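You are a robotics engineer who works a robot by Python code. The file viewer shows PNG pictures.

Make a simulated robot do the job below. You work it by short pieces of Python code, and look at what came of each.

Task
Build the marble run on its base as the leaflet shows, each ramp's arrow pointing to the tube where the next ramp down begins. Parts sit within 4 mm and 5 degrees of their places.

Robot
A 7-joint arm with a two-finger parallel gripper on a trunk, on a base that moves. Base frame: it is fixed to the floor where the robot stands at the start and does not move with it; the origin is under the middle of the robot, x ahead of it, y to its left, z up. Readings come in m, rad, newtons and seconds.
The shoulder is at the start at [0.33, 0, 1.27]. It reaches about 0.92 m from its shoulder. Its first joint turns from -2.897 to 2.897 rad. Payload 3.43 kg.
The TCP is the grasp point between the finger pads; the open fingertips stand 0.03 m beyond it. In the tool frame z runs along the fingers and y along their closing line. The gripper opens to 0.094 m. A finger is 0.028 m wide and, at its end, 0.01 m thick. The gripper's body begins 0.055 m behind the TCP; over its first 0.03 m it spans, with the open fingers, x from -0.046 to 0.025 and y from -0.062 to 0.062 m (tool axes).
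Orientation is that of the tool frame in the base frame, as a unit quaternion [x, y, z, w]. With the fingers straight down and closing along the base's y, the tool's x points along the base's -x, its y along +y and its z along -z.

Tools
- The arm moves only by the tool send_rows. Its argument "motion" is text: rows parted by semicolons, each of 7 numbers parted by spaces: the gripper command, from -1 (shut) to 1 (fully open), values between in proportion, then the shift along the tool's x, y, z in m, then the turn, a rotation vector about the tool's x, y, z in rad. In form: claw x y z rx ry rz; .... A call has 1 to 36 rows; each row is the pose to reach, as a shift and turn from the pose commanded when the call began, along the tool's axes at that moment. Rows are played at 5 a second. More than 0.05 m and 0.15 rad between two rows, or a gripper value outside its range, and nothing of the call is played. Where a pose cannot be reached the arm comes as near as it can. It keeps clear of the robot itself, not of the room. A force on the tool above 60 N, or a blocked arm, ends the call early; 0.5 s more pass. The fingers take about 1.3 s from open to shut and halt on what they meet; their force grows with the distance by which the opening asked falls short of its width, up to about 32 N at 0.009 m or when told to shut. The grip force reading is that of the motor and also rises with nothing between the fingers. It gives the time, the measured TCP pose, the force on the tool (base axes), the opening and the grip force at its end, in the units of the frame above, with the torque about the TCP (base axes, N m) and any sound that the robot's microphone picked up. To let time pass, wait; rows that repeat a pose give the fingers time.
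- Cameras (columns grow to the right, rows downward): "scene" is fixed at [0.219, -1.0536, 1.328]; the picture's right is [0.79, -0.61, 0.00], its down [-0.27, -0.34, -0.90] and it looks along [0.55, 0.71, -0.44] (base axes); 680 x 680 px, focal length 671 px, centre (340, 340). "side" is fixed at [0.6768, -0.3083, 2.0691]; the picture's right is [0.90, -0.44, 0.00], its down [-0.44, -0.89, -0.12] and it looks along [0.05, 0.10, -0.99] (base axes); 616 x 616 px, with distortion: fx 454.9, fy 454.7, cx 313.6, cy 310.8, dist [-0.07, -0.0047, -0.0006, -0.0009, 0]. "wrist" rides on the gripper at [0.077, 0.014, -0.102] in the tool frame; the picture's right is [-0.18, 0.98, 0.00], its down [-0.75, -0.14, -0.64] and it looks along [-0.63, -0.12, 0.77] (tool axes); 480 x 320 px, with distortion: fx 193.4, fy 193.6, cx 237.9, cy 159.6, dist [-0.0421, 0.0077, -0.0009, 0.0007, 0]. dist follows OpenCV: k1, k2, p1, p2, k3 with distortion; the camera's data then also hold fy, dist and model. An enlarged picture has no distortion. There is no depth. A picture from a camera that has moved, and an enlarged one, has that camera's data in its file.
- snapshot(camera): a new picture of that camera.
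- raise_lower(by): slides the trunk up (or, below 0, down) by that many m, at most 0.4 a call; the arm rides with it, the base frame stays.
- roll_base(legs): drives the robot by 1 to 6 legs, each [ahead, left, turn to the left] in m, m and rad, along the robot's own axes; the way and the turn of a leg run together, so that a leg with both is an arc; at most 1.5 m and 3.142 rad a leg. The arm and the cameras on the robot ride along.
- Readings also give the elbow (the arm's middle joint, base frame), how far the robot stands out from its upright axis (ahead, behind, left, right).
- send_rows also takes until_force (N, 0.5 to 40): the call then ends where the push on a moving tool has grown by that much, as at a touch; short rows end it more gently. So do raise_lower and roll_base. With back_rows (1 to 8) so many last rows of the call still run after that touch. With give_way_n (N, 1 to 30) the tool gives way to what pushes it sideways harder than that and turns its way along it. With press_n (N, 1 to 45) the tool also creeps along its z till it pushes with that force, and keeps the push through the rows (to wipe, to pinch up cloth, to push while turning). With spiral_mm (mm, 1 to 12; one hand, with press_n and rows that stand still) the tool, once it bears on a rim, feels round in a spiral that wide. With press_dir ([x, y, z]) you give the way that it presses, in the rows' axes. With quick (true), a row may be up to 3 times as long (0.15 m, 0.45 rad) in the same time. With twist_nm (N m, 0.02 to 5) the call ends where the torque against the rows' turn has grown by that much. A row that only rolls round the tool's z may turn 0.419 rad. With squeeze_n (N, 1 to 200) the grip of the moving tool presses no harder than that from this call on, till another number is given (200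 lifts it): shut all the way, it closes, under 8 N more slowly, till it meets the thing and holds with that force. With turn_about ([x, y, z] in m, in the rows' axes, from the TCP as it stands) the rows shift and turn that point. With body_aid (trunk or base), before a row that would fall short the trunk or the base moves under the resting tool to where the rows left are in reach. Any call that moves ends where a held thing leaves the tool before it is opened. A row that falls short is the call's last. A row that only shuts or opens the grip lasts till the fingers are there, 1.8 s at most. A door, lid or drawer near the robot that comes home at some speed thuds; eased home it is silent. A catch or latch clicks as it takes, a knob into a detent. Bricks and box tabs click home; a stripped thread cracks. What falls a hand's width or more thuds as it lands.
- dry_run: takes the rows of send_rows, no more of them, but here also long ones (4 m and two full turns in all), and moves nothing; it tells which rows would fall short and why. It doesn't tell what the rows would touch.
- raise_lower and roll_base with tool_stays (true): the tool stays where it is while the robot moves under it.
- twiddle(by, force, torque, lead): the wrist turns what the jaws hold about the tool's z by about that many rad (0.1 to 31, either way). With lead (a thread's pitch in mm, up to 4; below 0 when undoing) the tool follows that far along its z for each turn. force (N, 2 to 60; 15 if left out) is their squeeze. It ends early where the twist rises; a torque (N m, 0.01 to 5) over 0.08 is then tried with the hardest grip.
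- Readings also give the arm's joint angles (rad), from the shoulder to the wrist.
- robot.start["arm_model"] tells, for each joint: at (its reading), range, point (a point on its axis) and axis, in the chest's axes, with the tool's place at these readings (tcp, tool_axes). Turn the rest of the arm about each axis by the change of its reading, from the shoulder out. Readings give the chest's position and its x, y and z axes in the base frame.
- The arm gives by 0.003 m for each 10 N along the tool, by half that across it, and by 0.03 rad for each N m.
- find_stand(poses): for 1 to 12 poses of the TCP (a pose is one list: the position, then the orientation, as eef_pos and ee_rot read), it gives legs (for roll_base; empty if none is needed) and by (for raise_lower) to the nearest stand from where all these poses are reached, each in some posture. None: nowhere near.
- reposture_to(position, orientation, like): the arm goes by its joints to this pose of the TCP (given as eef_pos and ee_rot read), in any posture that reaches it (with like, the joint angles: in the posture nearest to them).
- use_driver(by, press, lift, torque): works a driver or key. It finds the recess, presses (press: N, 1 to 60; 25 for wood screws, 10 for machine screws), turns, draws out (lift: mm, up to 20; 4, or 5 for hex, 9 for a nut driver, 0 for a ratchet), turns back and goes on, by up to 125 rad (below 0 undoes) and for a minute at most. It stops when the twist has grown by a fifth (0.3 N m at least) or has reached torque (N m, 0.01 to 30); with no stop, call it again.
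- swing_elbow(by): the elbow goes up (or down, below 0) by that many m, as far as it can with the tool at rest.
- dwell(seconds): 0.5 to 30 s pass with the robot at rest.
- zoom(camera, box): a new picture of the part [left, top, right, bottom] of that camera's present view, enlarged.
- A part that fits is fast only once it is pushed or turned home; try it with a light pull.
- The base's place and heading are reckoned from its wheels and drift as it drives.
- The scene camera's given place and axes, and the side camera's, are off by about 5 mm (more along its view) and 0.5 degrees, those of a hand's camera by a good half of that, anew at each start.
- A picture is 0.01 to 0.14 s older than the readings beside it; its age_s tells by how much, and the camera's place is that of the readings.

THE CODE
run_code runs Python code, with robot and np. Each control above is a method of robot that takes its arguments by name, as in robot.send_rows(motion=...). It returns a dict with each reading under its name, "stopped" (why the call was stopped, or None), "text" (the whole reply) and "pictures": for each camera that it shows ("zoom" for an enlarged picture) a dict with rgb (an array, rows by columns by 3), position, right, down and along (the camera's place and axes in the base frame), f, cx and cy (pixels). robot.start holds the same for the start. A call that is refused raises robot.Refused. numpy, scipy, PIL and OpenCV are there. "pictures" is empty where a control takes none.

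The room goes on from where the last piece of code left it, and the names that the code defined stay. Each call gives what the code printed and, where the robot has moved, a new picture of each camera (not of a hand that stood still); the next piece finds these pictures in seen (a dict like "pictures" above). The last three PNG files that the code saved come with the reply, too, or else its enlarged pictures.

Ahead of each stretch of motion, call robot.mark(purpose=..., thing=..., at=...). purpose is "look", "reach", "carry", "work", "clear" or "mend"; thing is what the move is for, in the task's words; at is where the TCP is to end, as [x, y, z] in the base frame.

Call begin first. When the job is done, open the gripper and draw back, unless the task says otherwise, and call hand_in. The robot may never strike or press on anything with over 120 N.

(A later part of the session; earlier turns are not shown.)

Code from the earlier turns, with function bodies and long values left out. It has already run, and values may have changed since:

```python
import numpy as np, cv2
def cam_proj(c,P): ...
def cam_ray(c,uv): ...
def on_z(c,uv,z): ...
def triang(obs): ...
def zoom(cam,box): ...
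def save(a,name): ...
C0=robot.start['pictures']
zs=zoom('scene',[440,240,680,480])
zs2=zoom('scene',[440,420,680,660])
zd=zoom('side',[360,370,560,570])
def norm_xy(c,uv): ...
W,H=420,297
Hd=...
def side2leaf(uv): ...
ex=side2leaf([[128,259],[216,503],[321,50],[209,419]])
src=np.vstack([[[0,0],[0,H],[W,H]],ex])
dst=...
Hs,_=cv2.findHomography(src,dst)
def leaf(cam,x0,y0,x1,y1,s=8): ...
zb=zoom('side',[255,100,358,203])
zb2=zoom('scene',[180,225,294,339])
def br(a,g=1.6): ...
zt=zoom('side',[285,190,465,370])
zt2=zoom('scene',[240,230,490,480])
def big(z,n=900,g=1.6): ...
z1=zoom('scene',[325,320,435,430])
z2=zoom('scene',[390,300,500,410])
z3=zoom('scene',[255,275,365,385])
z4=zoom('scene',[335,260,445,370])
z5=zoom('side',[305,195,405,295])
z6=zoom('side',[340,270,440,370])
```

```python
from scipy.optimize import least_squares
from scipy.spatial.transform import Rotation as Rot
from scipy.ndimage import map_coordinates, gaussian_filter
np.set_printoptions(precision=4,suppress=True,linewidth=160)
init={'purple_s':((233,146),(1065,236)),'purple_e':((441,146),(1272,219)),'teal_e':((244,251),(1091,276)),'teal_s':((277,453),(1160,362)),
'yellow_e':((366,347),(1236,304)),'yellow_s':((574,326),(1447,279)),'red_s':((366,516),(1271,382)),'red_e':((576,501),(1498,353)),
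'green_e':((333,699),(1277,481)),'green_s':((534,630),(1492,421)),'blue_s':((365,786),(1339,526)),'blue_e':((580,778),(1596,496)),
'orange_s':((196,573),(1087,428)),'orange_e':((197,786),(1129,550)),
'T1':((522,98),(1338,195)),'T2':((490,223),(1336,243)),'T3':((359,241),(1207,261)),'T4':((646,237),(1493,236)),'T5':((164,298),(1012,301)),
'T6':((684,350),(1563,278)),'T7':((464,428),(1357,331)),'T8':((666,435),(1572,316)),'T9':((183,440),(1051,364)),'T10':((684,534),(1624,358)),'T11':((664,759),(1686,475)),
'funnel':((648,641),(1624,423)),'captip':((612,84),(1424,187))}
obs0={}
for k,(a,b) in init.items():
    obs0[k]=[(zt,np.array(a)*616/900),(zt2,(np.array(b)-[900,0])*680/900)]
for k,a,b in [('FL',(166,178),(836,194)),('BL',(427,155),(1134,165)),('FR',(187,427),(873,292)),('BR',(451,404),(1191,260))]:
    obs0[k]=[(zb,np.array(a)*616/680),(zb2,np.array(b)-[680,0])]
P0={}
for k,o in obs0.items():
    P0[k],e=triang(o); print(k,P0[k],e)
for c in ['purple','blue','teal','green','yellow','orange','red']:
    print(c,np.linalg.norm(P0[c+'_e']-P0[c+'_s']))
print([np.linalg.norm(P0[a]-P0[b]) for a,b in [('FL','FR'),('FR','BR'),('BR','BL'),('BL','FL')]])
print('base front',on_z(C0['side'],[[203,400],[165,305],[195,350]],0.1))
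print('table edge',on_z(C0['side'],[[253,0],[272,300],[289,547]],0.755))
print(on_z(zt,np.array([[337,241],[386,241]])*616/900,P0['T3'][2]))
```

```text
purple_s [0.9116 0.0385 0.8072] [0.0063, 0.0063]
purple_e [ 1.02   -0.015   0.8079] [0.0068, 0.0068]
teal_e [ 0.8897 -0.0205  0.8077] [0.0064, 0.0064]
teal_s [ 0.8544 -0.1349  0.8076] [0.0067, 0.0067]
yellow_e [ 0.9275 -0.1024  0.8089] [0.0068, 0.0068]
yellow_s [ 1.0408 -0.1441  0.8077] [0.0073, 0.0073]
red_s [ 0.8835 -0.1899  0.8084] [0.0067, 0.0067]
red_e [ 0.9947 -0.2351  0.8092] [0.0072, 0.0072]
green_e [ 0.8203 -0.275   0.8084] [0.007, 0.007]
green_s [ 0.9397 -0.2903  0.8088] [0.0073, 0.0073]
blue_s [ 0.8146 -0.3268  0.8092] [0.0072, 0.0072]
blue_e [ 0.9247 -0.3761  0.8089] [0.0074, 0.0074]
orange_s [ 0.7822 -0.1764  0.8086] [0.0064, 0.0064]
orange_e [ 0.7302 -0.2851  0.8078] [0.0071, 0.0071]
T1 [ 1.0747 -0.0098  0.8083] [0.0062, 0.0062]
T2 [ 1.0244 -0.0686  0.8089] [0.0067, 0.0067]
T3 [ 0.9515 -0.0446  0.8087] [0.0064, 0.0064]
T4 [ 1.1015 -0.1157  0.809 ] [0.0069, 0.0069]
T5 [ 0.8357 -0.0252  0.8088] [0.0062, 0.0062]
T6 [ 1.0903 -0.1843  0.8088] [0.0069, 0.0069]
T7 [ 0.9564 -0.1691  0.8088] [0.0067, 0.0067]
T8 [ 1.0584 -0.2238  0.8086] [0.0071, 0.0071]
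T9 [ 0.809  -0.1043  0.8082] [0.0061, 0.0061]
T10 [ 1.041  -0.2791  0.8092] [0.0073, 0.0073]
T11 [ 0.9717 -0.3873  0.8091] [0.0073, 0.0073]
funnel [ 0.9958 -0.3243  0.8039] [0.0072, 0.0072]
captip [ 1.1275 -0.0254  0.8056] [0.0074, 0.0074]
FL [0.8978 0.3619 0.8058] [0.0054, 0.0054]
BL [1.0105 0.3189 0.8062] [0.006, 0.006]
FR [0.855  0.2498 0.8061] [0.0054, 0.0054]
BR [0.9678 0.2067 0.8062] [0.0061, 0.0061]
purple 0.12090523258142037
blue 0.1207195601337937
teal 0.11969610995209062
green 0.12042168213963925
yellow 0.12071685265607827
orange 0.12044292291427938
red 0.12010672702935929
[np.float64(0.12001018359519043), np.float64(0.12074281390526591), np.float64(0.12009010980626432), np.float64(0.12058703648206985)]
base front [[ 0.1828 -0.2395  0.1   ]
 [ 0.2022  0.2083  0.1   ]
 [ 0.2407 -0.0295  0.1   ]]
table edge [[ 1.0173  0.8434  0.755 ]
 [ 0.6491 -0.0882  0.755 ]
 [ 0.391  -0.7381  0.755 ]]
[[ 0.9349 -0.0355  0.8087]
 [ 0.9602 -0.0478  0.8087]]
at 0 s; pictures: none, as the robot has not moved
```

```python
AM=robot.start['arm_model']
q_at=np.array(AM['at']);AX=np.array(AM['axis']);AX/=np.linalg.norm(AX,axis=1,keepdims=True);PT=np.array(AM['point']);QR=np.array(AM['range'])
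def fk(q):
    R=np.eye(3);t=np.zeros(3);pts=[];axs=[]
    for i in range(7):
        pts.append(R@PT[i]+t);axs.append(R@AX[i])
        Ri=Rot.from_rotvec(AX[i]*(q[i]-q_at[i])).as_matrix()
        t=R@(PT[i]-Ri@PT[i])+t;R=R@Ri
    return R@np.array(AM['tcp'])+t,R@np.array(AM['tool_axes']).T,np.array(pts),np.array(axs)
def Rdown(yaw):
    # yaw 0: tool x along -x (camera on the robot's side)
    return Rot.from_euler('z',yaw).as_matrix()@np.diag([-1.,1,-1])
def ik(p,R,q0,it=100):
    q=np.array(q0,float)
    for _ in range(it):
        pp,RR,pts,axs=fk(q)
        e=np.r_[p-pp,Rot.from_matrix(R@RR.T).as_rotvec()*0.3]
        if np.linalg.norm(e)<1e-5:break
        J=np.vstack([np.cross(axs,pp-pts).T,axs.T*0.3])
        dq=J.T@np.linalg.solve(J@J.T+1e-4*np.eye(6),e)
        dq*=min(1,0.2/np.abs(dq).max())
        q=np.clip(q+dq,QR[:,0],QR[:,1])
    return q,np.linalg.norm(e)
def quat(R): return Rot.from_matrix(R).as_quat()
th=np.radians(-21)
poses=[list(P0[k])+list(quat(Rdown(th))) for k in ['T11','T4','captip','orange_e','T9','T5']]
poses+=[list(P0[k]+[0,0,h])+list(quat(Rdown(th))) for k in ['FL','BL','FR'] for h in (0.04,0.38)]
r=robot.find_stand(poses=[[float(x) for x in p] for p in poses]);print(r['text'])
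print('wall foot',on_z(C0['side'],[[445,190],[463,360]],0.752), on_z(C0['side'],[[445,190],[463,360]],0.752)[:,:2]@[0.93,-0.368])
save(np.hstack([big(zoom('side',[0,0,300,300]),800),big(zoom('side',[0,200,300,500]),800)]),'a.png')
save(np.hstack([big(zoom('scene',[260,335,345,420]),700),big(zoom('side',[295,290,365,360]),700)]),'b.png')
save(big(zoom('wrist',[0,0,480,320]),1200),'c.png')
```

```text
legs: [[0.3, 0.0, 0.0]]
by: 0.0
wall foot [[ 1.2665 -0.0122  0.752 ]
 [ 1.0715 -0.4894  0.752 ]] [1.1823 1.1766]
at 0 s; pictures: scene, wrist, side, a.png, b.png, c.png
```

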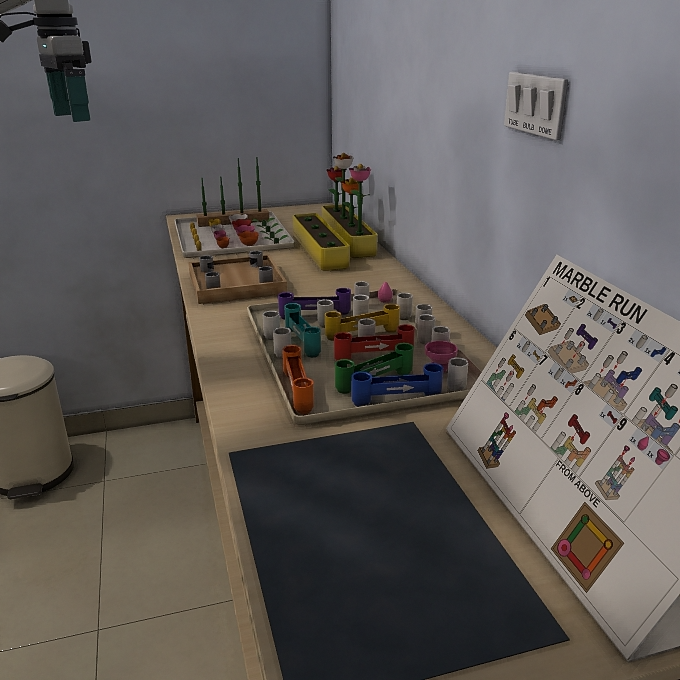

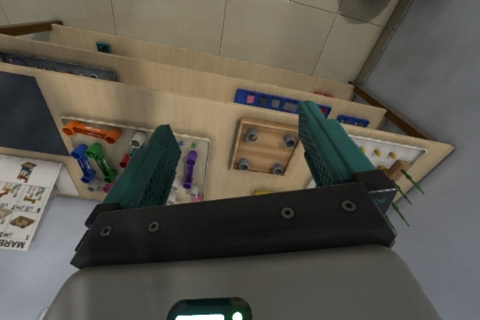

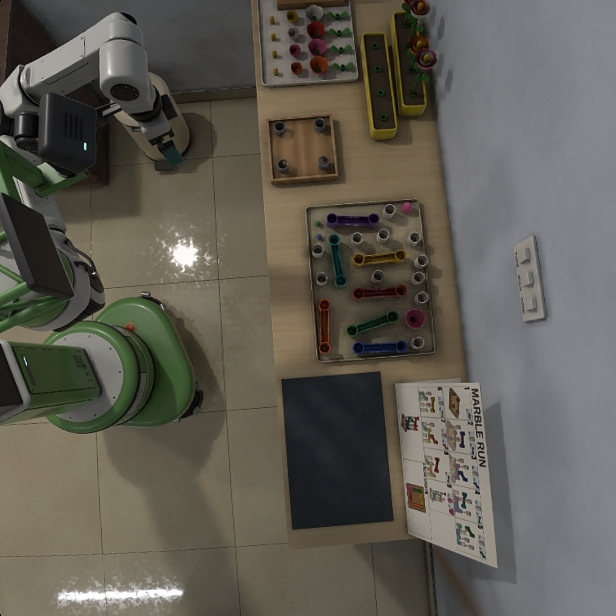

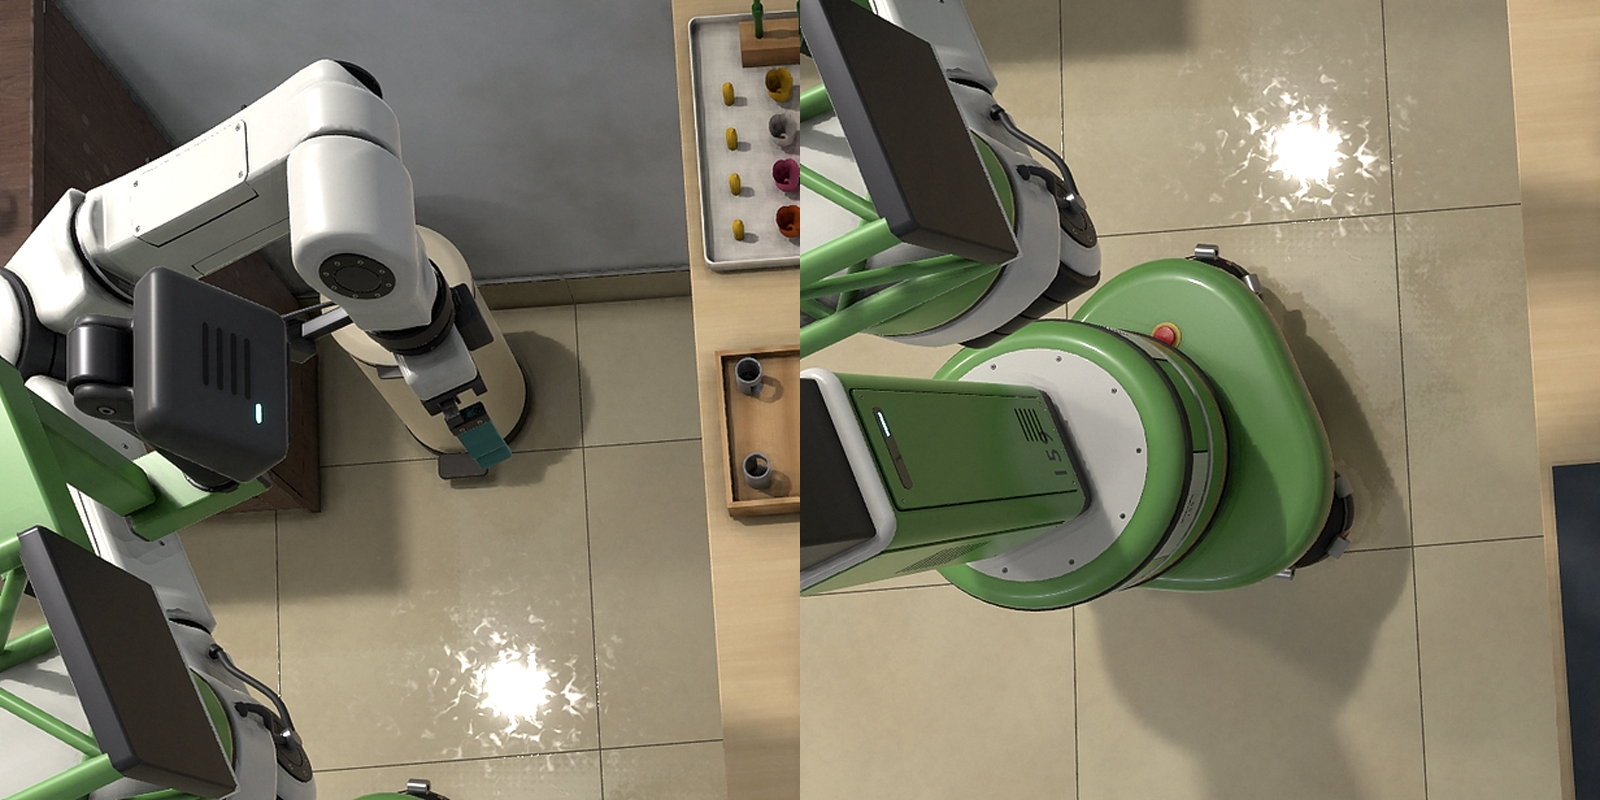

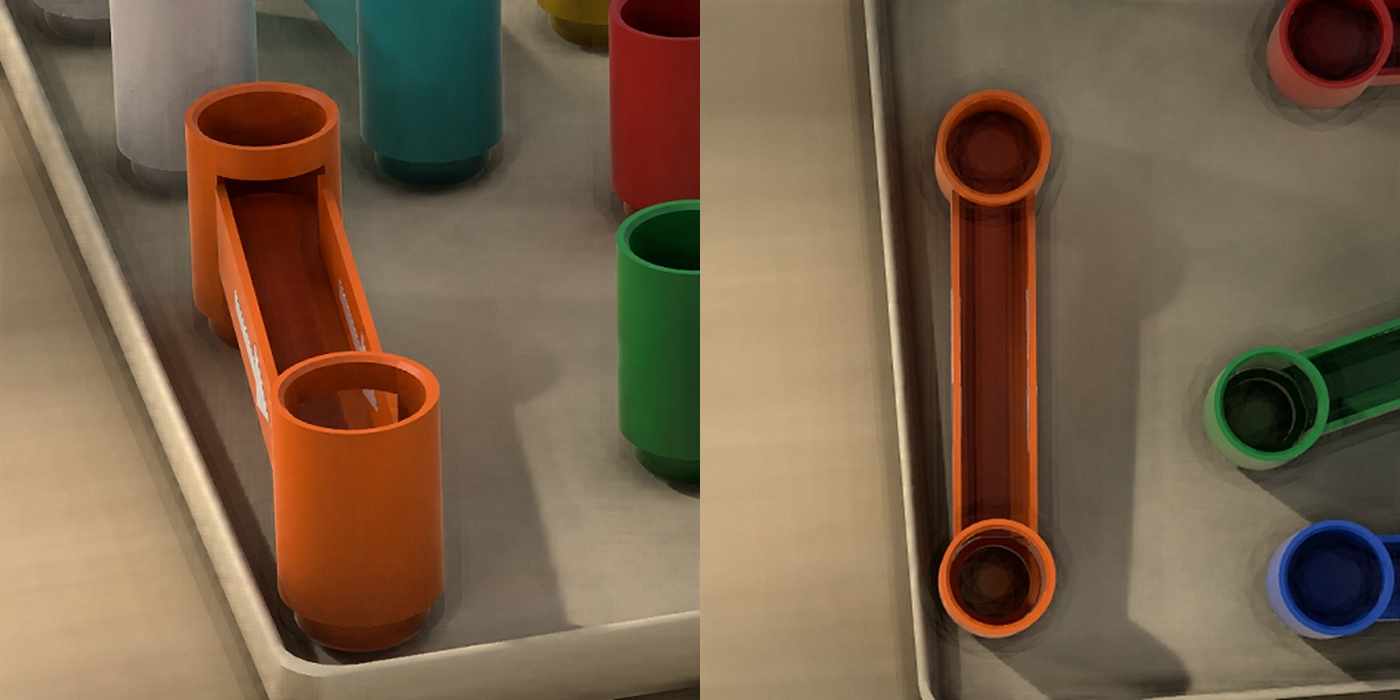

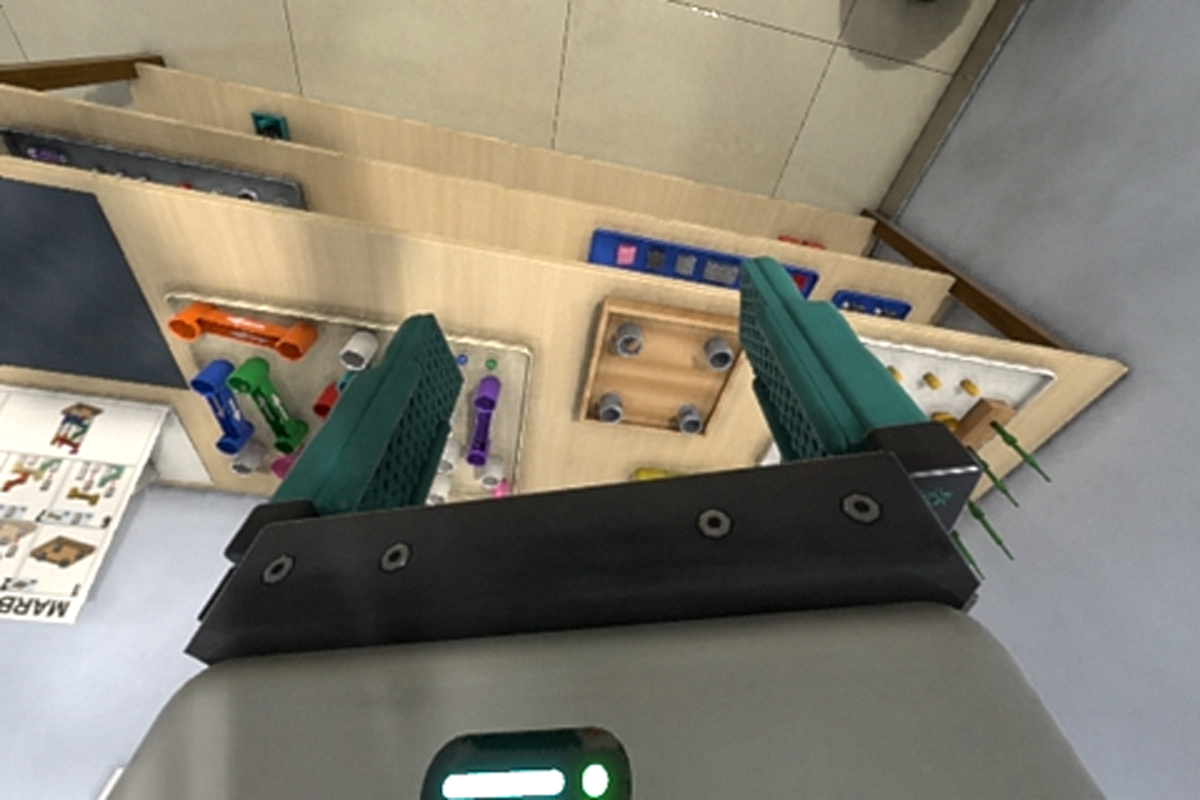

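```python
def zoom_at(cam,P,size,c=None):
    c=c or C0[cam]; uv=cam_proj(c,P)[0]; Hh,Ww=c['rgb'].shape[:2]
    w=size; h=size*Hh/Ww
    x0=int(np.clip(uv[0]-w/2,0,Ww-w)); y0=int(np.clip(uv[1]-h/2,0,Hh-h))
    return zoom(cam,[x0,y0,x0+w,y0+h])
names=[k for k in P0 if k not in('captip',)]
Z={}
for k in P0:
    Z[k,'side']=zoom_at('side',P0[k],102); Z[k,'scene']=zoom_at('scene',P0[k]-[0,0,0.015],113)
def circ(c,r,n=72,R=None):
    a=np.arange(n)*2*np.pi/n
    o=np.stack([np.cos(a),np.sin(a),0*a],1)*r
    if R is not None:o=o@R.T
    return np.asarray(c)+o
def edge_pts(z,P,Q,w,sig=0.8):
    # P: model points, Q: the same points pushed outward; look for the strongest edge along the normal
    key=('g',sig)
    if key not in z: z[key]=np.stack([gaussian_filter(np.sqrt(z['rgb'][...,i].astype(float)+4),sig) for i in range(3)],-1)
    g=z[key]; uv=cam_proj(z,P)
    t=np.roll(uv,-1,0)-np.roll(uv,1,0); n=np.stack([t[:,1],-t[:,0]],1); n/=np.linalg.norm(n,axis=1,keepdims=True)
    s=np.arange(-w-1,w+1.01,0.25)
    S=uv[:,None]+n[:,None]*s[None,:,None]
    v=np.stack([map_coordinates(g[...,i],[S[...,1]-0.5,S[...,0]-0.5],order=1,mode='nearest') for i in range(3)],-1)
    d=np.linalg.norm(v[:,4:]-v[:,:-4],axis=2); s=s[2:-2]
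    j=np.argmax(d*np.exp(-0.5*(s/(1.2*w))**2),1)
    return uv+n*s[j][:,None],n,d[np.arange(len(j)),j]
def fit_rim(z,c,r,ws=(5,3,2),free_r=False,mask=None,R=None):
    c=np.array(c,float)
    for w in ws:
        e,n,st=edge_pts(z,circ(c,r,R=R),None,w)
        wt=np.minimum(st/np.median(st),1.5)
        if mask is not None: wt=wt*mask
        def f(x): return wt*np.sum((cam_proj(z,circ(c+[x[0]/1e3,x[1]/1e3,0],r+(x[2]/1e3 if free_r else 0),R=R))-e)*n,1)
        s=least_squares(f,[0,0,0],loss='cauchy',f_scale=0.5)
        c=c+[s.x[0]/1e3,s.x[1]/1e3,0]
        if free_r:r+=s.x[2]/1e3
    return c,r,float(np.median(np.abs(s.fun)))
def overlay(z,circles,half=60,out=240,g=1.6,cen=None):
    uv=cam_proj(z,circles[0]).mean(0) if cen is None else cen; s=out/(2*half)
    M=np.array([[s,0,-(uv[0]-0.5-half)*s],[0,s,-(uv[1]-0.5-half)*s]])
    im=cv2.warpAffine(br(z['rgb'],g),M,(out,out),flags=cv2.INTER_CUBIC)
    for C in circles:
        for p in cam_proj(z,C):
            q=M@[p[0]-0.5,p[1]-0.5,1]; cv2.circle(im,(int(round(q[0])),int(round(q[1]))),0,(0,255,0),-1)
    return im
def grid(ims,n):
    ims=list(ims)
    while len(ims)%n: ims.append(np.zeros_like(ims[0]))
    return np.vstack([np.hstack(ims[i:i+n]) for i in range(0,len(ims),n)])
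FIT={}
for cam,idx in(('side',0),('scene',1)):
    ims=[]
    for k in names:
        c0=on_z(*obs0[k][idx],P0[k][2])[0]
        c,r,e=fit_rim(Z[k,cam],c0,0.027 if k=='funnel' else 0.015,free_r=True,ws=(4,3,2,2))
        FIT[k,cam]=(c,r); print(cam,k,c,round(r*1e3,2),round(e,2))
        ims.append(overlay(Z[k,cam],[circ(c,r)],half=50 if cam=='side' else 80))
    save(grid(ims,8),cam+'.png')
```

```text
side purple_s [0.9073 0.0418 0.8072] 14.97 0.4
side purple_e [ 1.0154 -0.0114  0.8079] 14.89 0.4
side teal_e [ 0.885  -0.0161  0.8077] 14.84 0.34
side teal_s [ 0.8489 -0.1306  0.8076] 14.77 0.44
side yellow_e [ 0.9229 -0.0987  0.8089] 14.91 0.31
side yellow_s [ 1.0347 -0.1392  0.8077] 14.8 0.41
side red_s [ 0.8785 -0.187   0.8084] 14.74 0.5
side red_e [ 0.9901 -0.2308  0.8092] 14.91 0.36
side green_e [ 0.8154 -0.2722  0.8084] 14.8 0.31
side green_s [ 0.9347 -0.2868  0.8088] 14.73 0.46
side blue_s [ 0.8098 -0.3226  0.8092] 14.8 0.49
side blue_e [ 0.9197 -0.373   0.8089] 14.94 0.41
side orange_s [ 0.7763 -0.1735  0.8086] 13.45 0.18
side orange_e [ 0.7254 -0.2808  0.8078] 14.84 0.64
side T1 [ 1.0694 -0.0067  0.8083] 15.02 0.42
side T2 [ 1.0189 -0.0644  0.8089] 14.93 0.38
side T3 [ 0.9463 -0.0408  0.8087] 14.85 0.4
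side T4 [ 1.0964 -0.1123  0.809 ] 14.93 0.39
side T5 [ 0.8305 -0.0214  0.8088] 14.88 0.63
side T6 [ 1.0846 -0.1809  0.8088] 14.95 0.45
side T7 [ 0.9511 -0.1648  0.8088] 14.89 0.54
side T8 [ 1.0527 -0.2202  0.8086] 14.95 0.51
side T9 [ 0.804  -0.1001  0.8082] 14.9 0.56
side T10 [ 1.0354 -0.2759  0.8092] 14.93 0.51
side T11 [ 0.9662 -0.384   0.8091] 14.8 0.66
side funnel [ 0.9895 -0.3201  0.8039] 25.93 0.19
side FL [0.8933 0.3664 0.8058] 14.97 0.41
side BL [1.0058 0.3229 0.8062] 15.0 0.37
side FR [0.8495 0.2523 0.8061] 13.54 0.21
side BR [0.9616 0.2092 0.8062] 13.68 0.26
scene purple_s [0.9174 0.036  0.8072] 13.07 0.47
scene purple_e [ 1.0265 -0.0173  0.8079] 13.14 0.43
scene teal_e [ 0.8949 -0.023   0.8077] 13.24 0.37
scene teal_s [ 0.8598 -0.1379  0.8076] 13.38 0.32
scene yellow_e [ 0.9343 -0.1052  0.8089] 15.38 0.4
scene yellow_s [ 1.0486 -0.1455  0.8077] 13.32 0.33
scene red_s [ 0.8884 -0.1938  0.8084] 13.35 0.45
scene red_e [ 1.0031 -0.2369  0.8092] 15.31 0.42
scene green_e [ 0.8273 -0.2783  0.8084] 15.5 0.46
scene green_s [ 0.9478 -0.2924  0.8088] 15.52 0.44
scene blue_s [ 0.8207 -0.3301  0.8092] 15.41 0.4
scene blue_e [ 0.9333 -0.3784  0.8089] 15.49 0.5
scene orange_s [ 0.7879 -0.1792  0.8086] 15.49 0.47
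scene orange_e [ 0.737  -0.2873  0.8078] 15.51 0.49
scene T1 [ 1.0807 -0.0133  0.8083] 13.11 0.4
scene T2 [ 1.0315 -0.0706  0.8089] 15.48 0.41
scene T3 [ 0.9582 -0.0472  0.8087] 15.56 0.31
scene T4 [ 1.1081 -0.1192  0.809 ] 13.15 0.38
scene T5 [ 0.8409 -0.0293  0.8088] 15.4 0.37
scene T6 [ 1.0976 -0.1862  0.8088] 14.06 0.56
scene T7 [ 0.9639 -0.1709  0.8088] 15.53 0.32
scene T8 [ 1.0673 -0.225   0.8086] 15.41 0.33
scene T9 [ 0.8153 -0.1067  0.8082] 15.53 0.38
scene T10 [ 1.0489 -0.281   0.8092] 15.4 0.35
scene T11 [ 0.9803 -0.3898  0.8091] 15.48 0.48
scene funnel [ 1.0027 -0.3277  0.8039] 26.17 0.26
scene FL [0.9025 0.3595 0.8058] 15.62 0.38
scene BL [1.016  0.3167 0.8062] 15.57 0.36
scene FR [0.8593 0.2466 0.8061] 15.36 0.37
scene BR [0.9734 0.2046 0.8062] 15.4 0.32
at 0 s; pictures: side.png, scene.png
```

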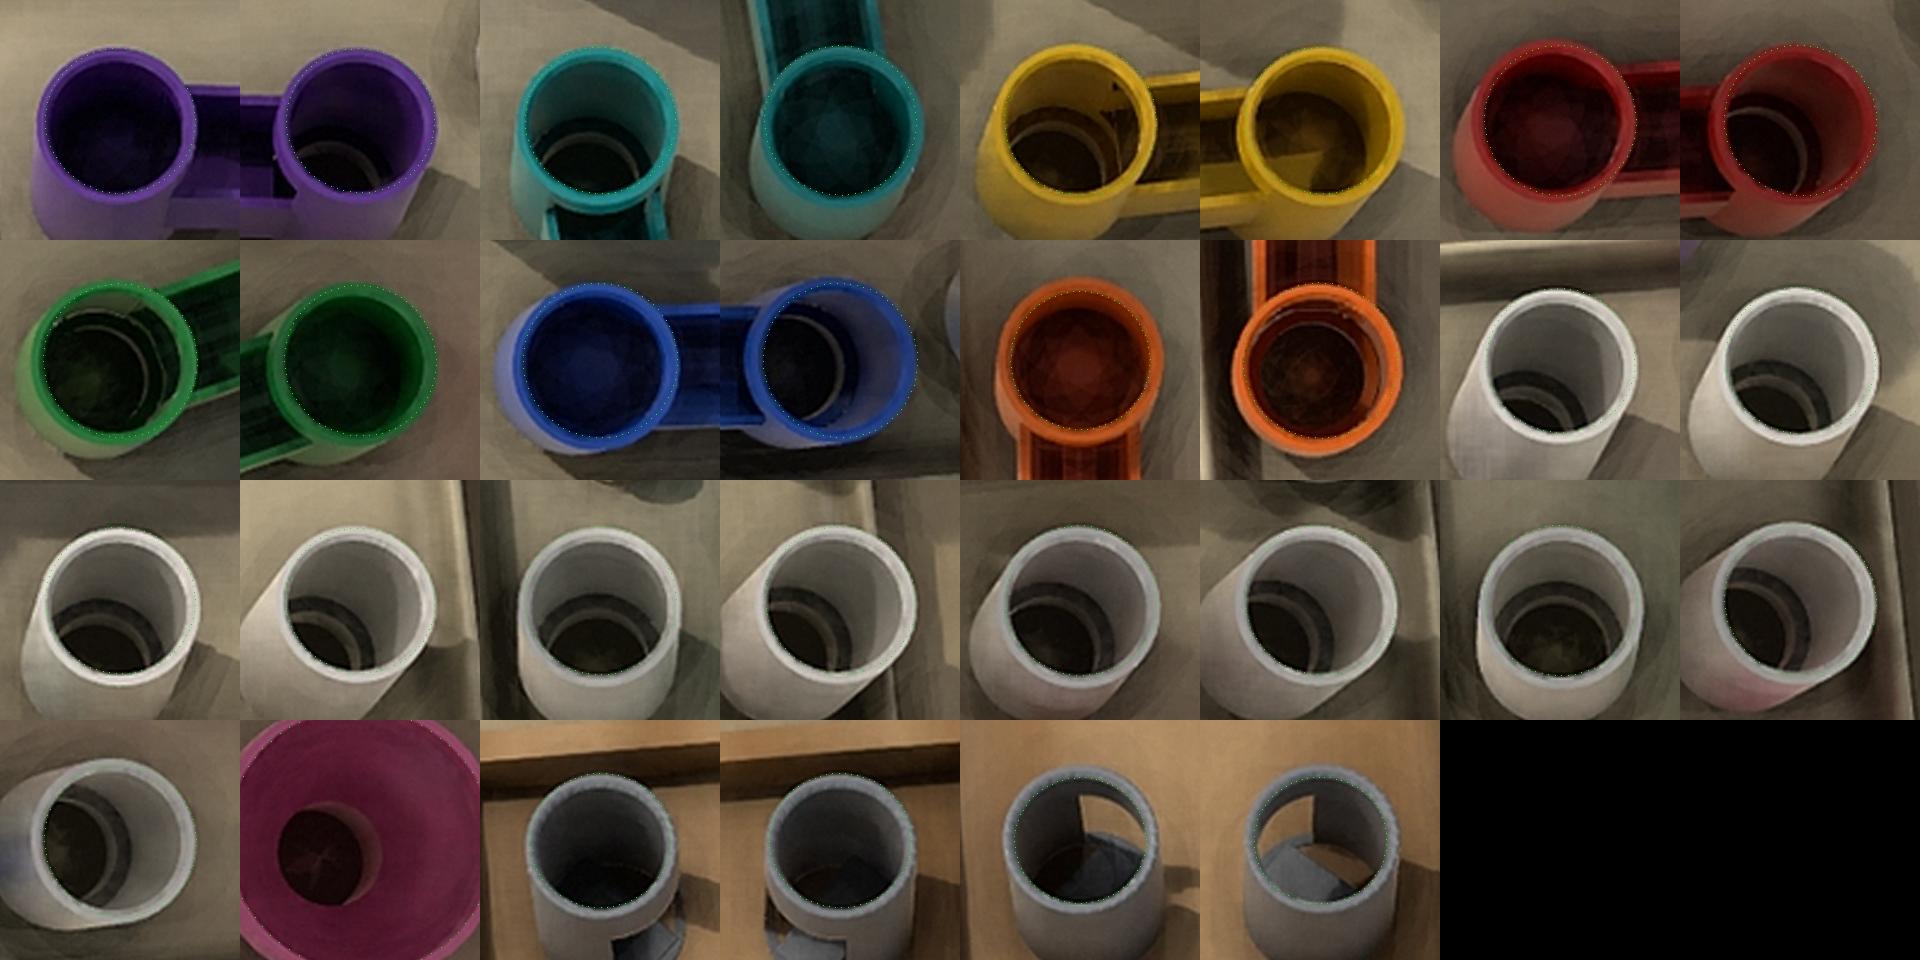

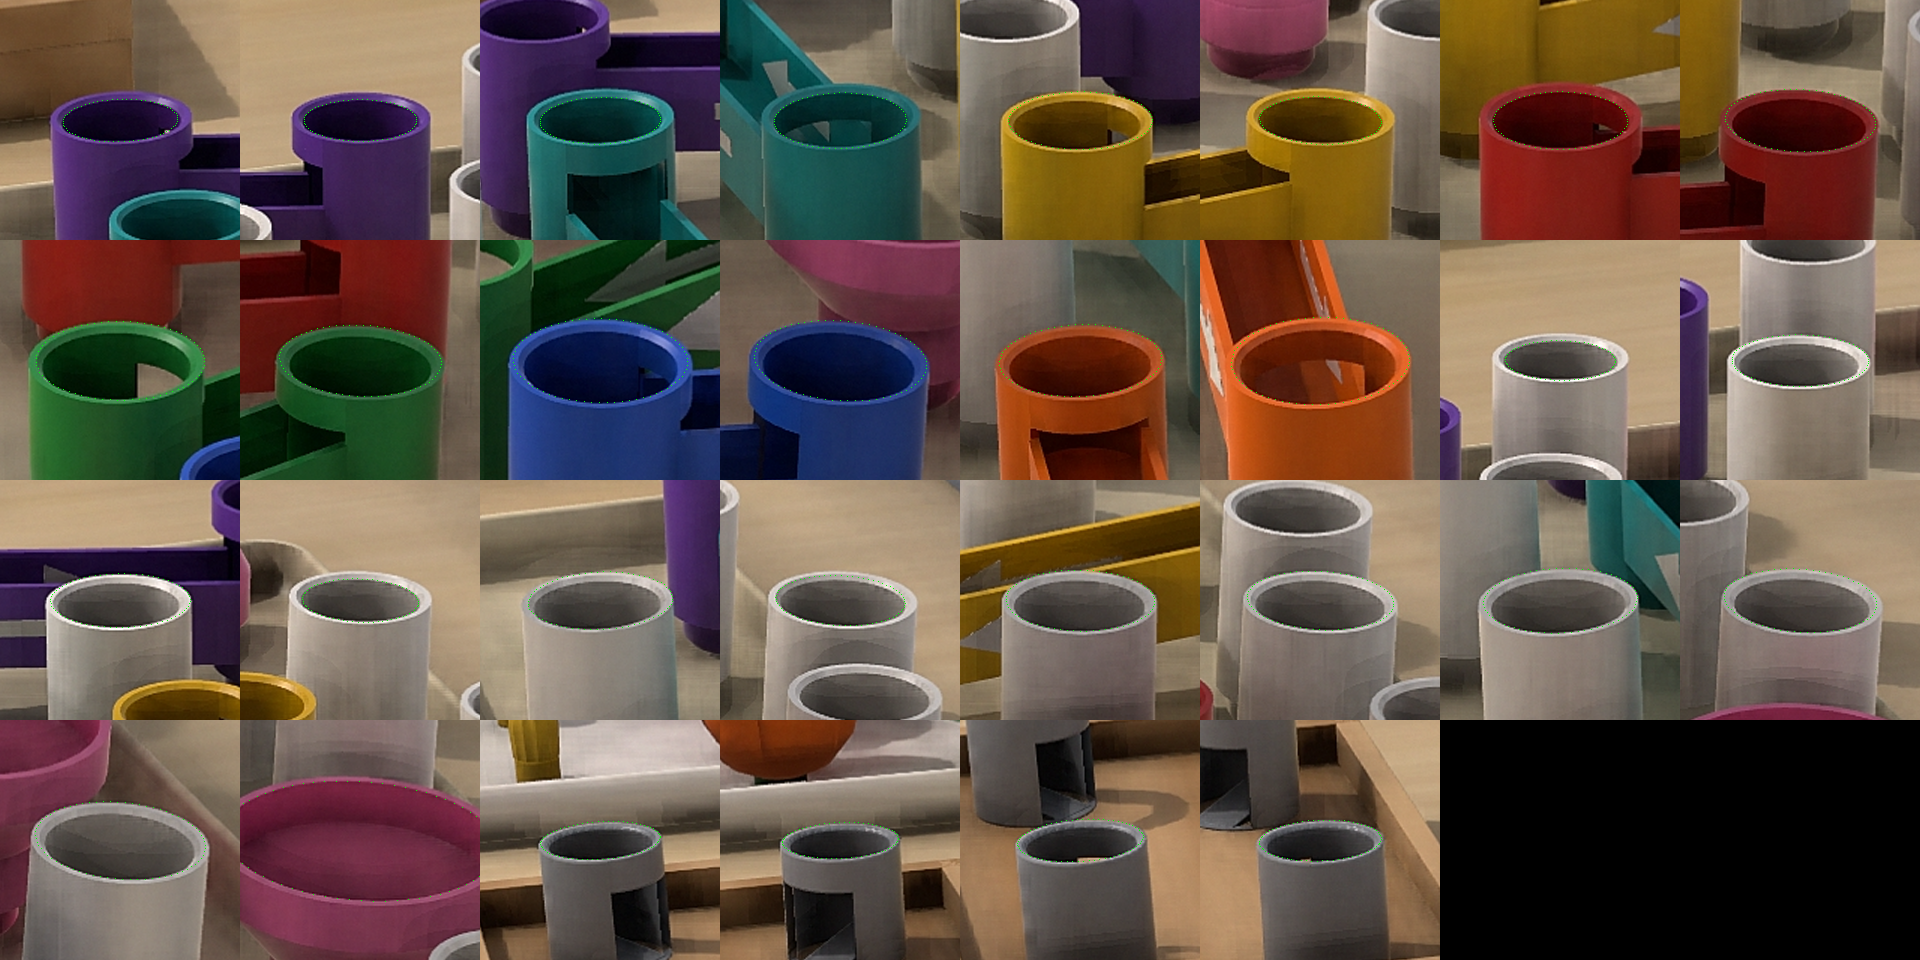

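```python
def grad_img(z,sig=0.8):
    key=('gr',sig)
    if key not in z:
        a=np.sqrt(z['rgb'].astype(np.float32)+4)
        a=cv2.GaussianBlur(a,(0,0),sig)
        z[key]=(cv2.Sobel(a,cv2.CV_32F,1,0)/8,cv2.Sobel(a,cv2.CV_32F,0,1)/8)
    return z[key]
def ring_uvn(z,c,r,R=None,n=72):
    uv=cam_proj(z,circ(c,r,n,R)); t=np.roll(uv,-1,0)-np.roll(uv,1,0); nn=np.stack([t[:,1],-t[:,0]],1)
    return uv,nn/np.linalg.norm(nn,axis=1,keepdims=True)
def score_shift(z,uv,n,sh,sig=0.8):
    gx,gy=grad_img(z,sig)
    X=(uv[None,:,0]+sh[:,:1]-0.5).astype(np.float32);Y=(uv[None,:,1]+sh[:,1:]-0.5).astype(np.float32)
    g=cv2.remap(gx,X,Y,cv2.INTER_LINEAR)*n[None,:,:1]+cv2.remap(gy,X,Y,cv2.INTER_LINEAR)*n[None,:,1:]
    return np.sqrt(np.linalg.norm(g,axis=2)).mean(1)
RO,RI=0.016,0.0133
RIM=[(RO,0),(RI,-0.001)]
def fit2(z,c,rings=RIM,rng=6,sig=0.8,R=None):
    c=np.array(c,float); up=np.array([0,0,1.]) if R is None else R[:,2]
    for rg,st in((rng,max(0.5,rng/30)),(1.0,0.1)):
        L=[ring_uvn(z,c+up*dz,r,R) for r,dz in rings]
        uv=np.vstack([l[0] for l in L]);n=np.vstack([l[1] for l in L])
        a=np.arange(-rg,rg+1e-6,st); sh=np.stack(np.meshgrid(a,a),-1).reshape(-1,2)
        s=score_shift(z,uv,n,sh,sig); j=np.argmax(s)
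        c=on_z(z,cam_proj(z,c)+sh[j],c[2])[0]
    return c,float(s[j])
for cam in('side','scene'):
    for ro,ri,dz in[(16,13.3,-1),(16.2,13.3,-1),(15.8,13.3,-1),(16,13.0,-1),(16,13.6,-1),(16,13.3,0),(16,13.3,-0.5),(16,13.3,-1.5)]:
        print(cam,ro,ri,dz,round(np.mean([fit2(Z[k,cam],FIT[k,cam][0],[(ro/1e3,0),(ri/1e3,dz/1e3)])[1] for k in names[::2] if k!='funnel']),4))
for cam in('side','scene'):
    ims=[]
    for k in names:
        rings=[(0.029,0),(0.026,0)] if k=='funnel' else RIM
        c,s=fit2(Z[k,cam],FIT[k,cam][0],rings); FIT[k,cam]=(c,s)
        ims.append(overlay(Z[k,cam],[circ(c+[0,0,dz],r) for r,dz in rings],half=(50 if cam=='side' else 80)*(1.8 if k=='funnel' else 1)))
    save(grid(ims,8),cam+'.png')
```

```text
side 16 13.3 -1 1.2205
side 16.2 13.3 -1 1.2152
side 15.8 13.3 -1 1.1937
side 16 13.0 -1 1.1439
side 16 13.6 -1 1.2254
side 16 13.3 0 1.2074
side 16 13.3 -0.5 1.2165
side 16 13.3 -1.5 1.2196
scene 16 13.3 -1 1.2141
scene 16.2 13.3 -1 1.2163
scene 15.8 13.3 -1 1.2212
scene 16 13.0 -1 1.1812
scene 16 13.6 -1 1.1837
scene 16 13.3 0 1.0354
scene 16 13.3 -0.5 1.1921
scene 16 13.3 -1.5 1.2097
at 0 s; pictures: side.png, scene.png
```

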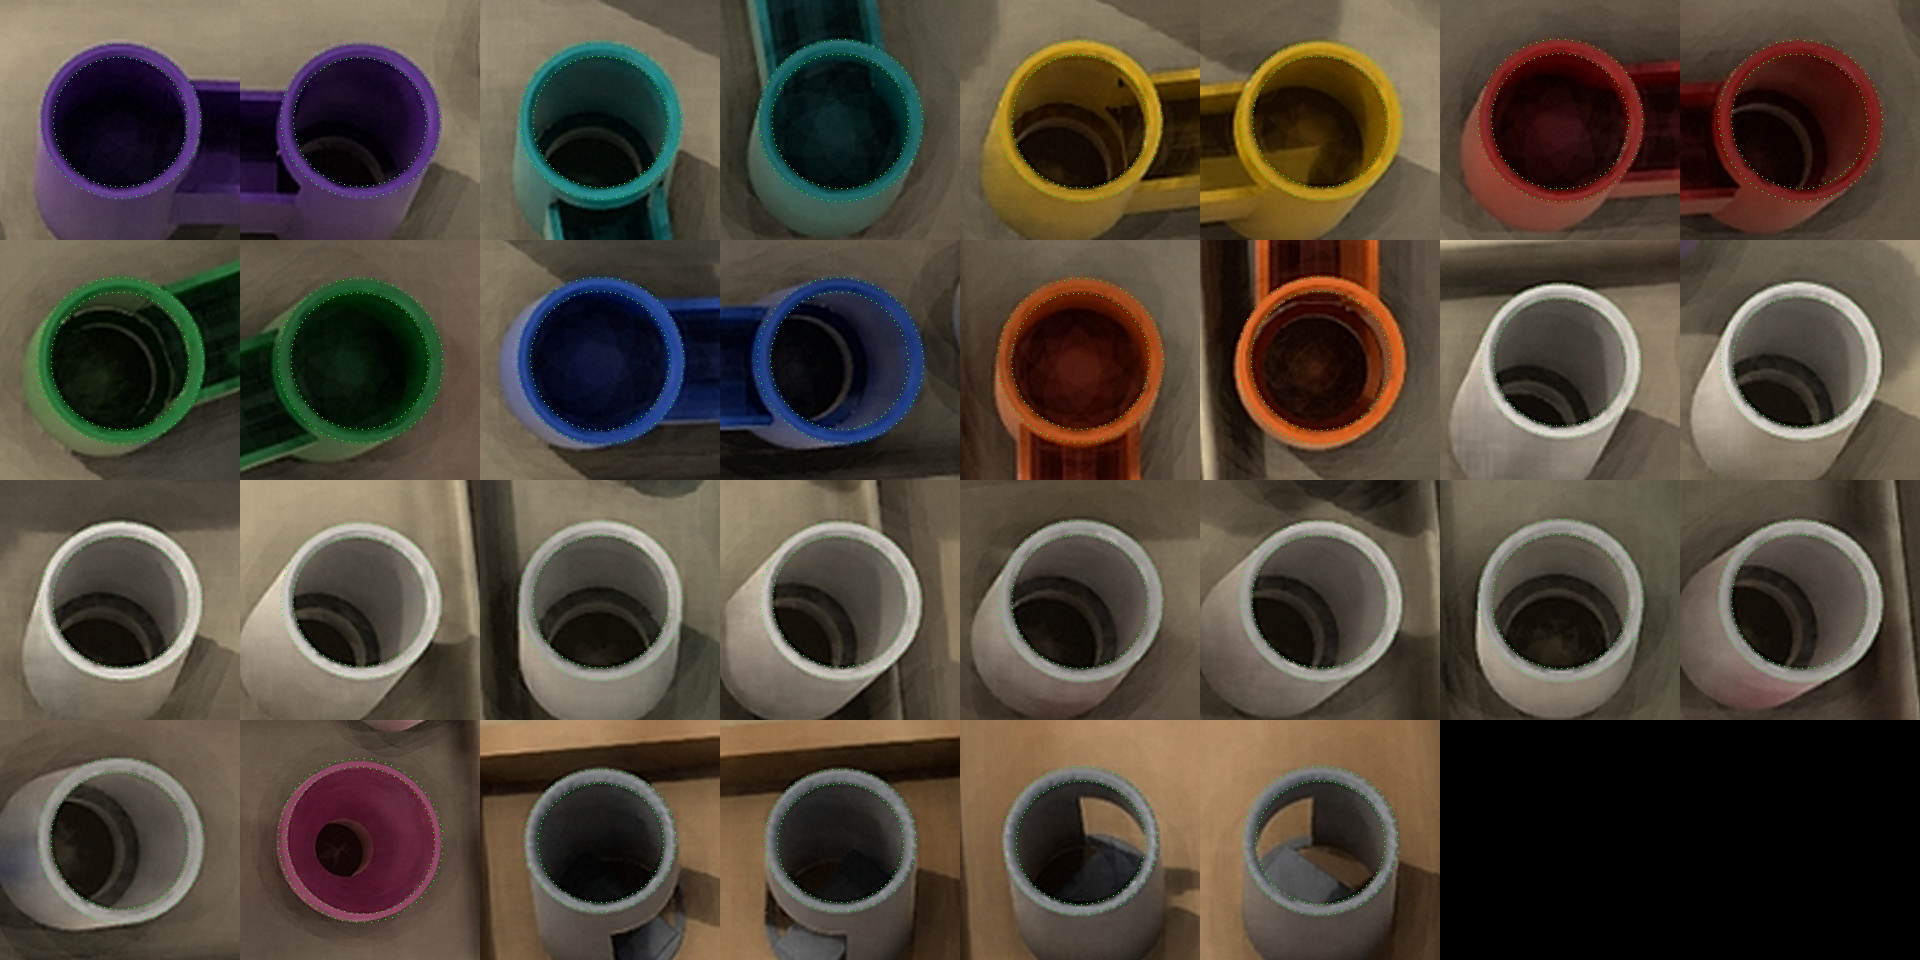

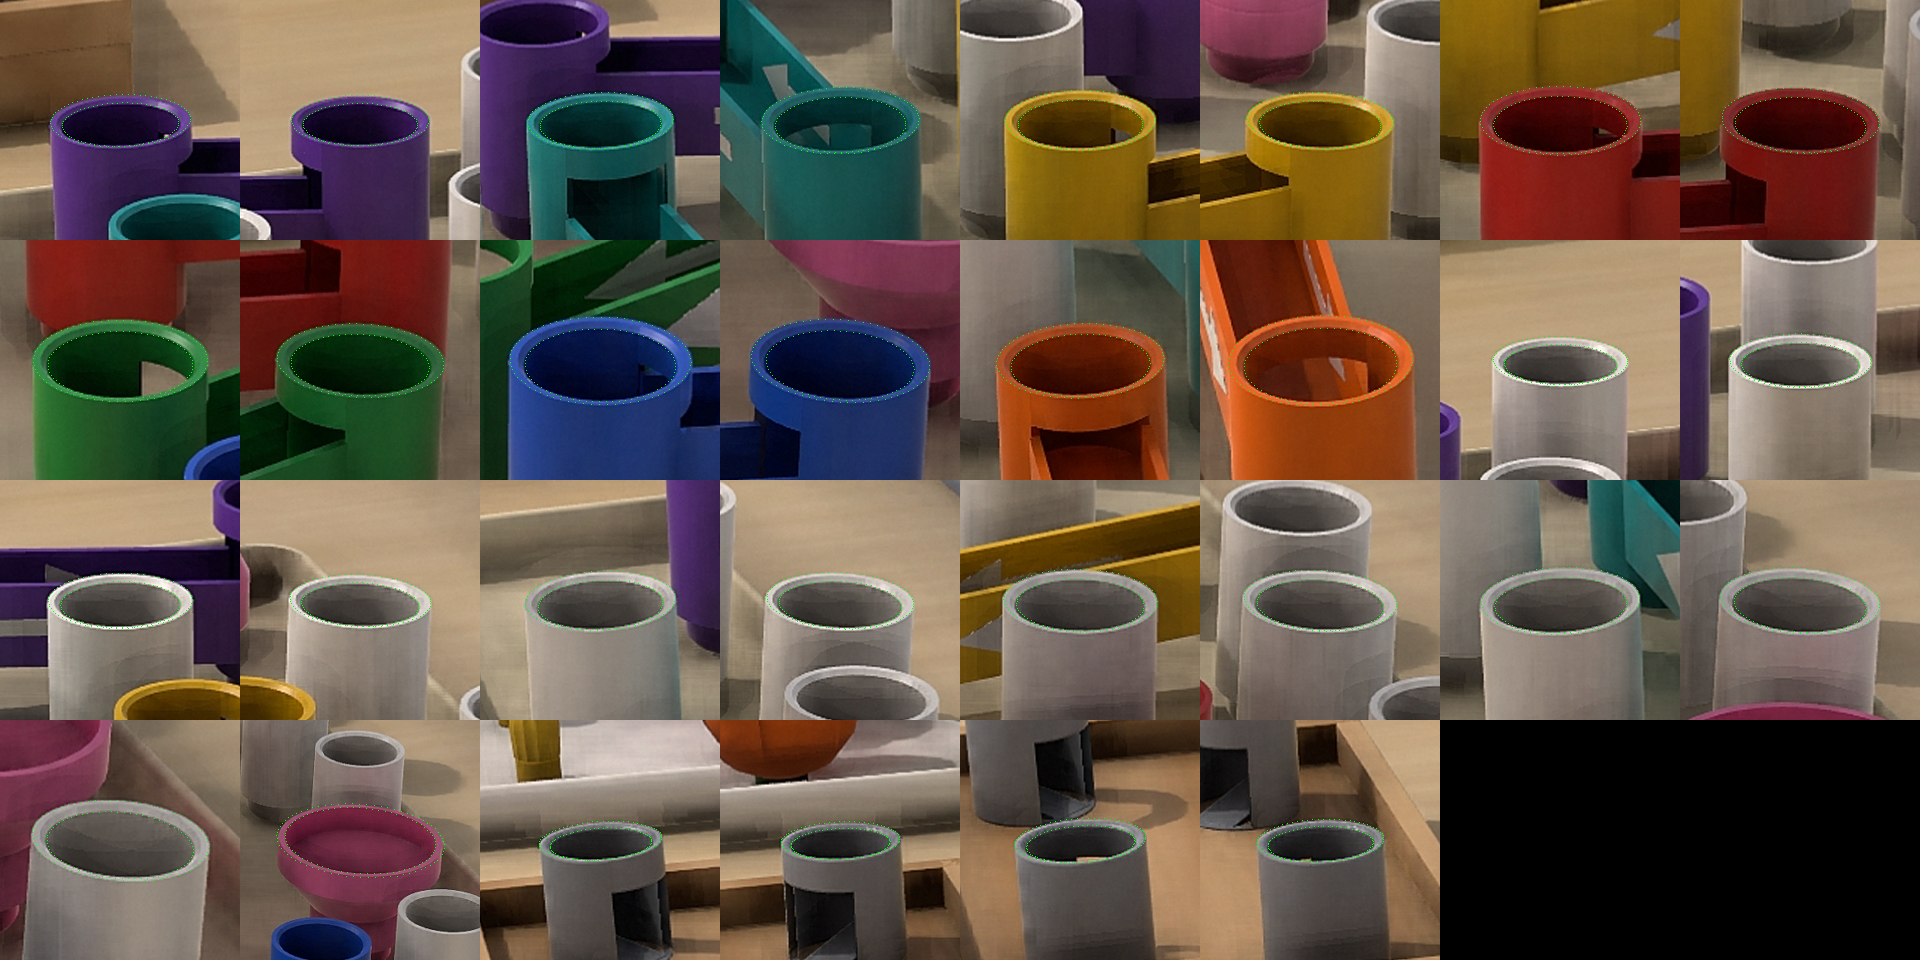

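```python
def adj(c,x):
    # camera c with a small shift (mm) and turn (mrad, base axes)
    R=Rot.from_rotvec(np.array(x[3:6])/1e3).as_matrix(); d=dict(c)
    M=np.array([c['right'],c['down'],c['along']]); U,_,Vt=np.linalg.svd(M); M=U@Vt
    d['position']=c['position']+np.array(x[:3])/1e3
    d['right'],d['down'],d['along']=M@R.T
    return d
def nxy(c,P):
    q=(np.atleast_2d(P)-c['position'])@np.array([c['right'],c['down'],c['along']]).T; return q[:,:2]/q[:,2:]
def nobs(z,P):
    uv=cam_proj(z,P); return (uv-[z['cx'],z['cy']])/[z['f'],z.get('fy',z['f'])]
OB={cam:np.vstack([nobs(Z[k,cam],FIT[k,cam][0]) for k in names]) for cam in('side','scene')}
feet=['FL','FR','BR','BL']; ramps=['purple','blue','teal','green','yellow','orange','red']
ix={k:i for i,k in enumerate(names)}
def unpack(x):
    zz=np.array([x[13] if k in feet else x[14] if k=='funnel' else x[12] for k in names])
    return np.c_[x[16:].reshape(-1,2),zz]/1e3
def res(x):
    P=unpack(x); r=[]
    for cam,xx in(('side',x[:6]),('scene',x[6:12])):
        r.append(((nxy(adj(C0[cam],xx),P)-OB[cam])/1e-4).ravel()); r.append(xx/[5,5,7,7,7,7])
    L=[np.linalg.norm(P[ix[c+'_e']]-P[ix[c+'_s']]) for c in ramps]+[np.linalg.norm(P[ix[feet[i]]]-P[ix[feet[i-1]]]) for i in range(4)]
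    r.append((np.array(L)*1e3-x[15])/0.1); r.append([(x[15]-120)/0.02])
    return np.concatenate(r)
x0=np.r_[np.zeros(12),808,806,804,120,np.array([P0[k][:2] for k in names]).ravel()*1e3]
s=least_squares(res,x0,loss='soft_l1'); XB=s.x
print(XB[:16],np.sqrt(np.mean(s.fun**2)),np.abs(s.fun).max())
PM=dict(zip(names,unpack(XB)))
CAL={'side':XB[:6].copy(),'scene':XB[6:12].copy()}
print([round(np.linalg.norm(PM[c+'_e']-PM[c+'_s'])*1e3,2) for c in ramps],[round(np.linalg.norm(PM[feet[i]]-PM[feet[i-1]])*1e3,2) for i in range(4)],np.linalg.norm(PM['FL']-PM['BR']),np.linalg.norm(PM['FR']-PM['BL']))
d=PM['BL']+PM['BR']-PM['FL']-PM['FR']; e=PM['FL']+PM['BL']-PM['FR']-PM['BR']
print(np.degrees(np.arctan2(d[1],d[0])),np.degrees(np.arctan2(e[1],e[0]))-90)
ims=[]
for k in['T11','orange_e','teal_s','green_e']:
    z=adj(zoom_at('scene',P0[k]-[0,0,0.025],113),CAL['scene'])
    ims.append(overlay(z,[circ(PM[k]-[0,0,0.025],0.0001),circ(PM[k],RO),circ(PM[k]-[0,0,0.045],RO),circ(PM[k]-[0,0,0.053],0.012)],half=150,out=480,g=2.2))
save(np.hstack(ims),'a.png')
```

```text
[ -0.4725  -6.6858   1.9885  -0.6961  -2.3663   2.0326   0.4706   6.6857  -1.9875   4.571    3.2922   0.9694 815.0616 812.922  808.9945 120.0003] 0.40764855252150184 1.337163141138795
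[np.float64(120.02), np.float64(119.99), np.float64(120.01), np.float64(120.02), np.float64(120.0), np.float64(119.99), np.float64(120.02)] [np.float64(120.0), np.float64(119.98), np.float64(119.99), np.float64(119.99)] 0.16966548042330185 0.16971695885375618
-20.812814212147554 -20.830195764404237
at 0 s; pictures: a.png
```

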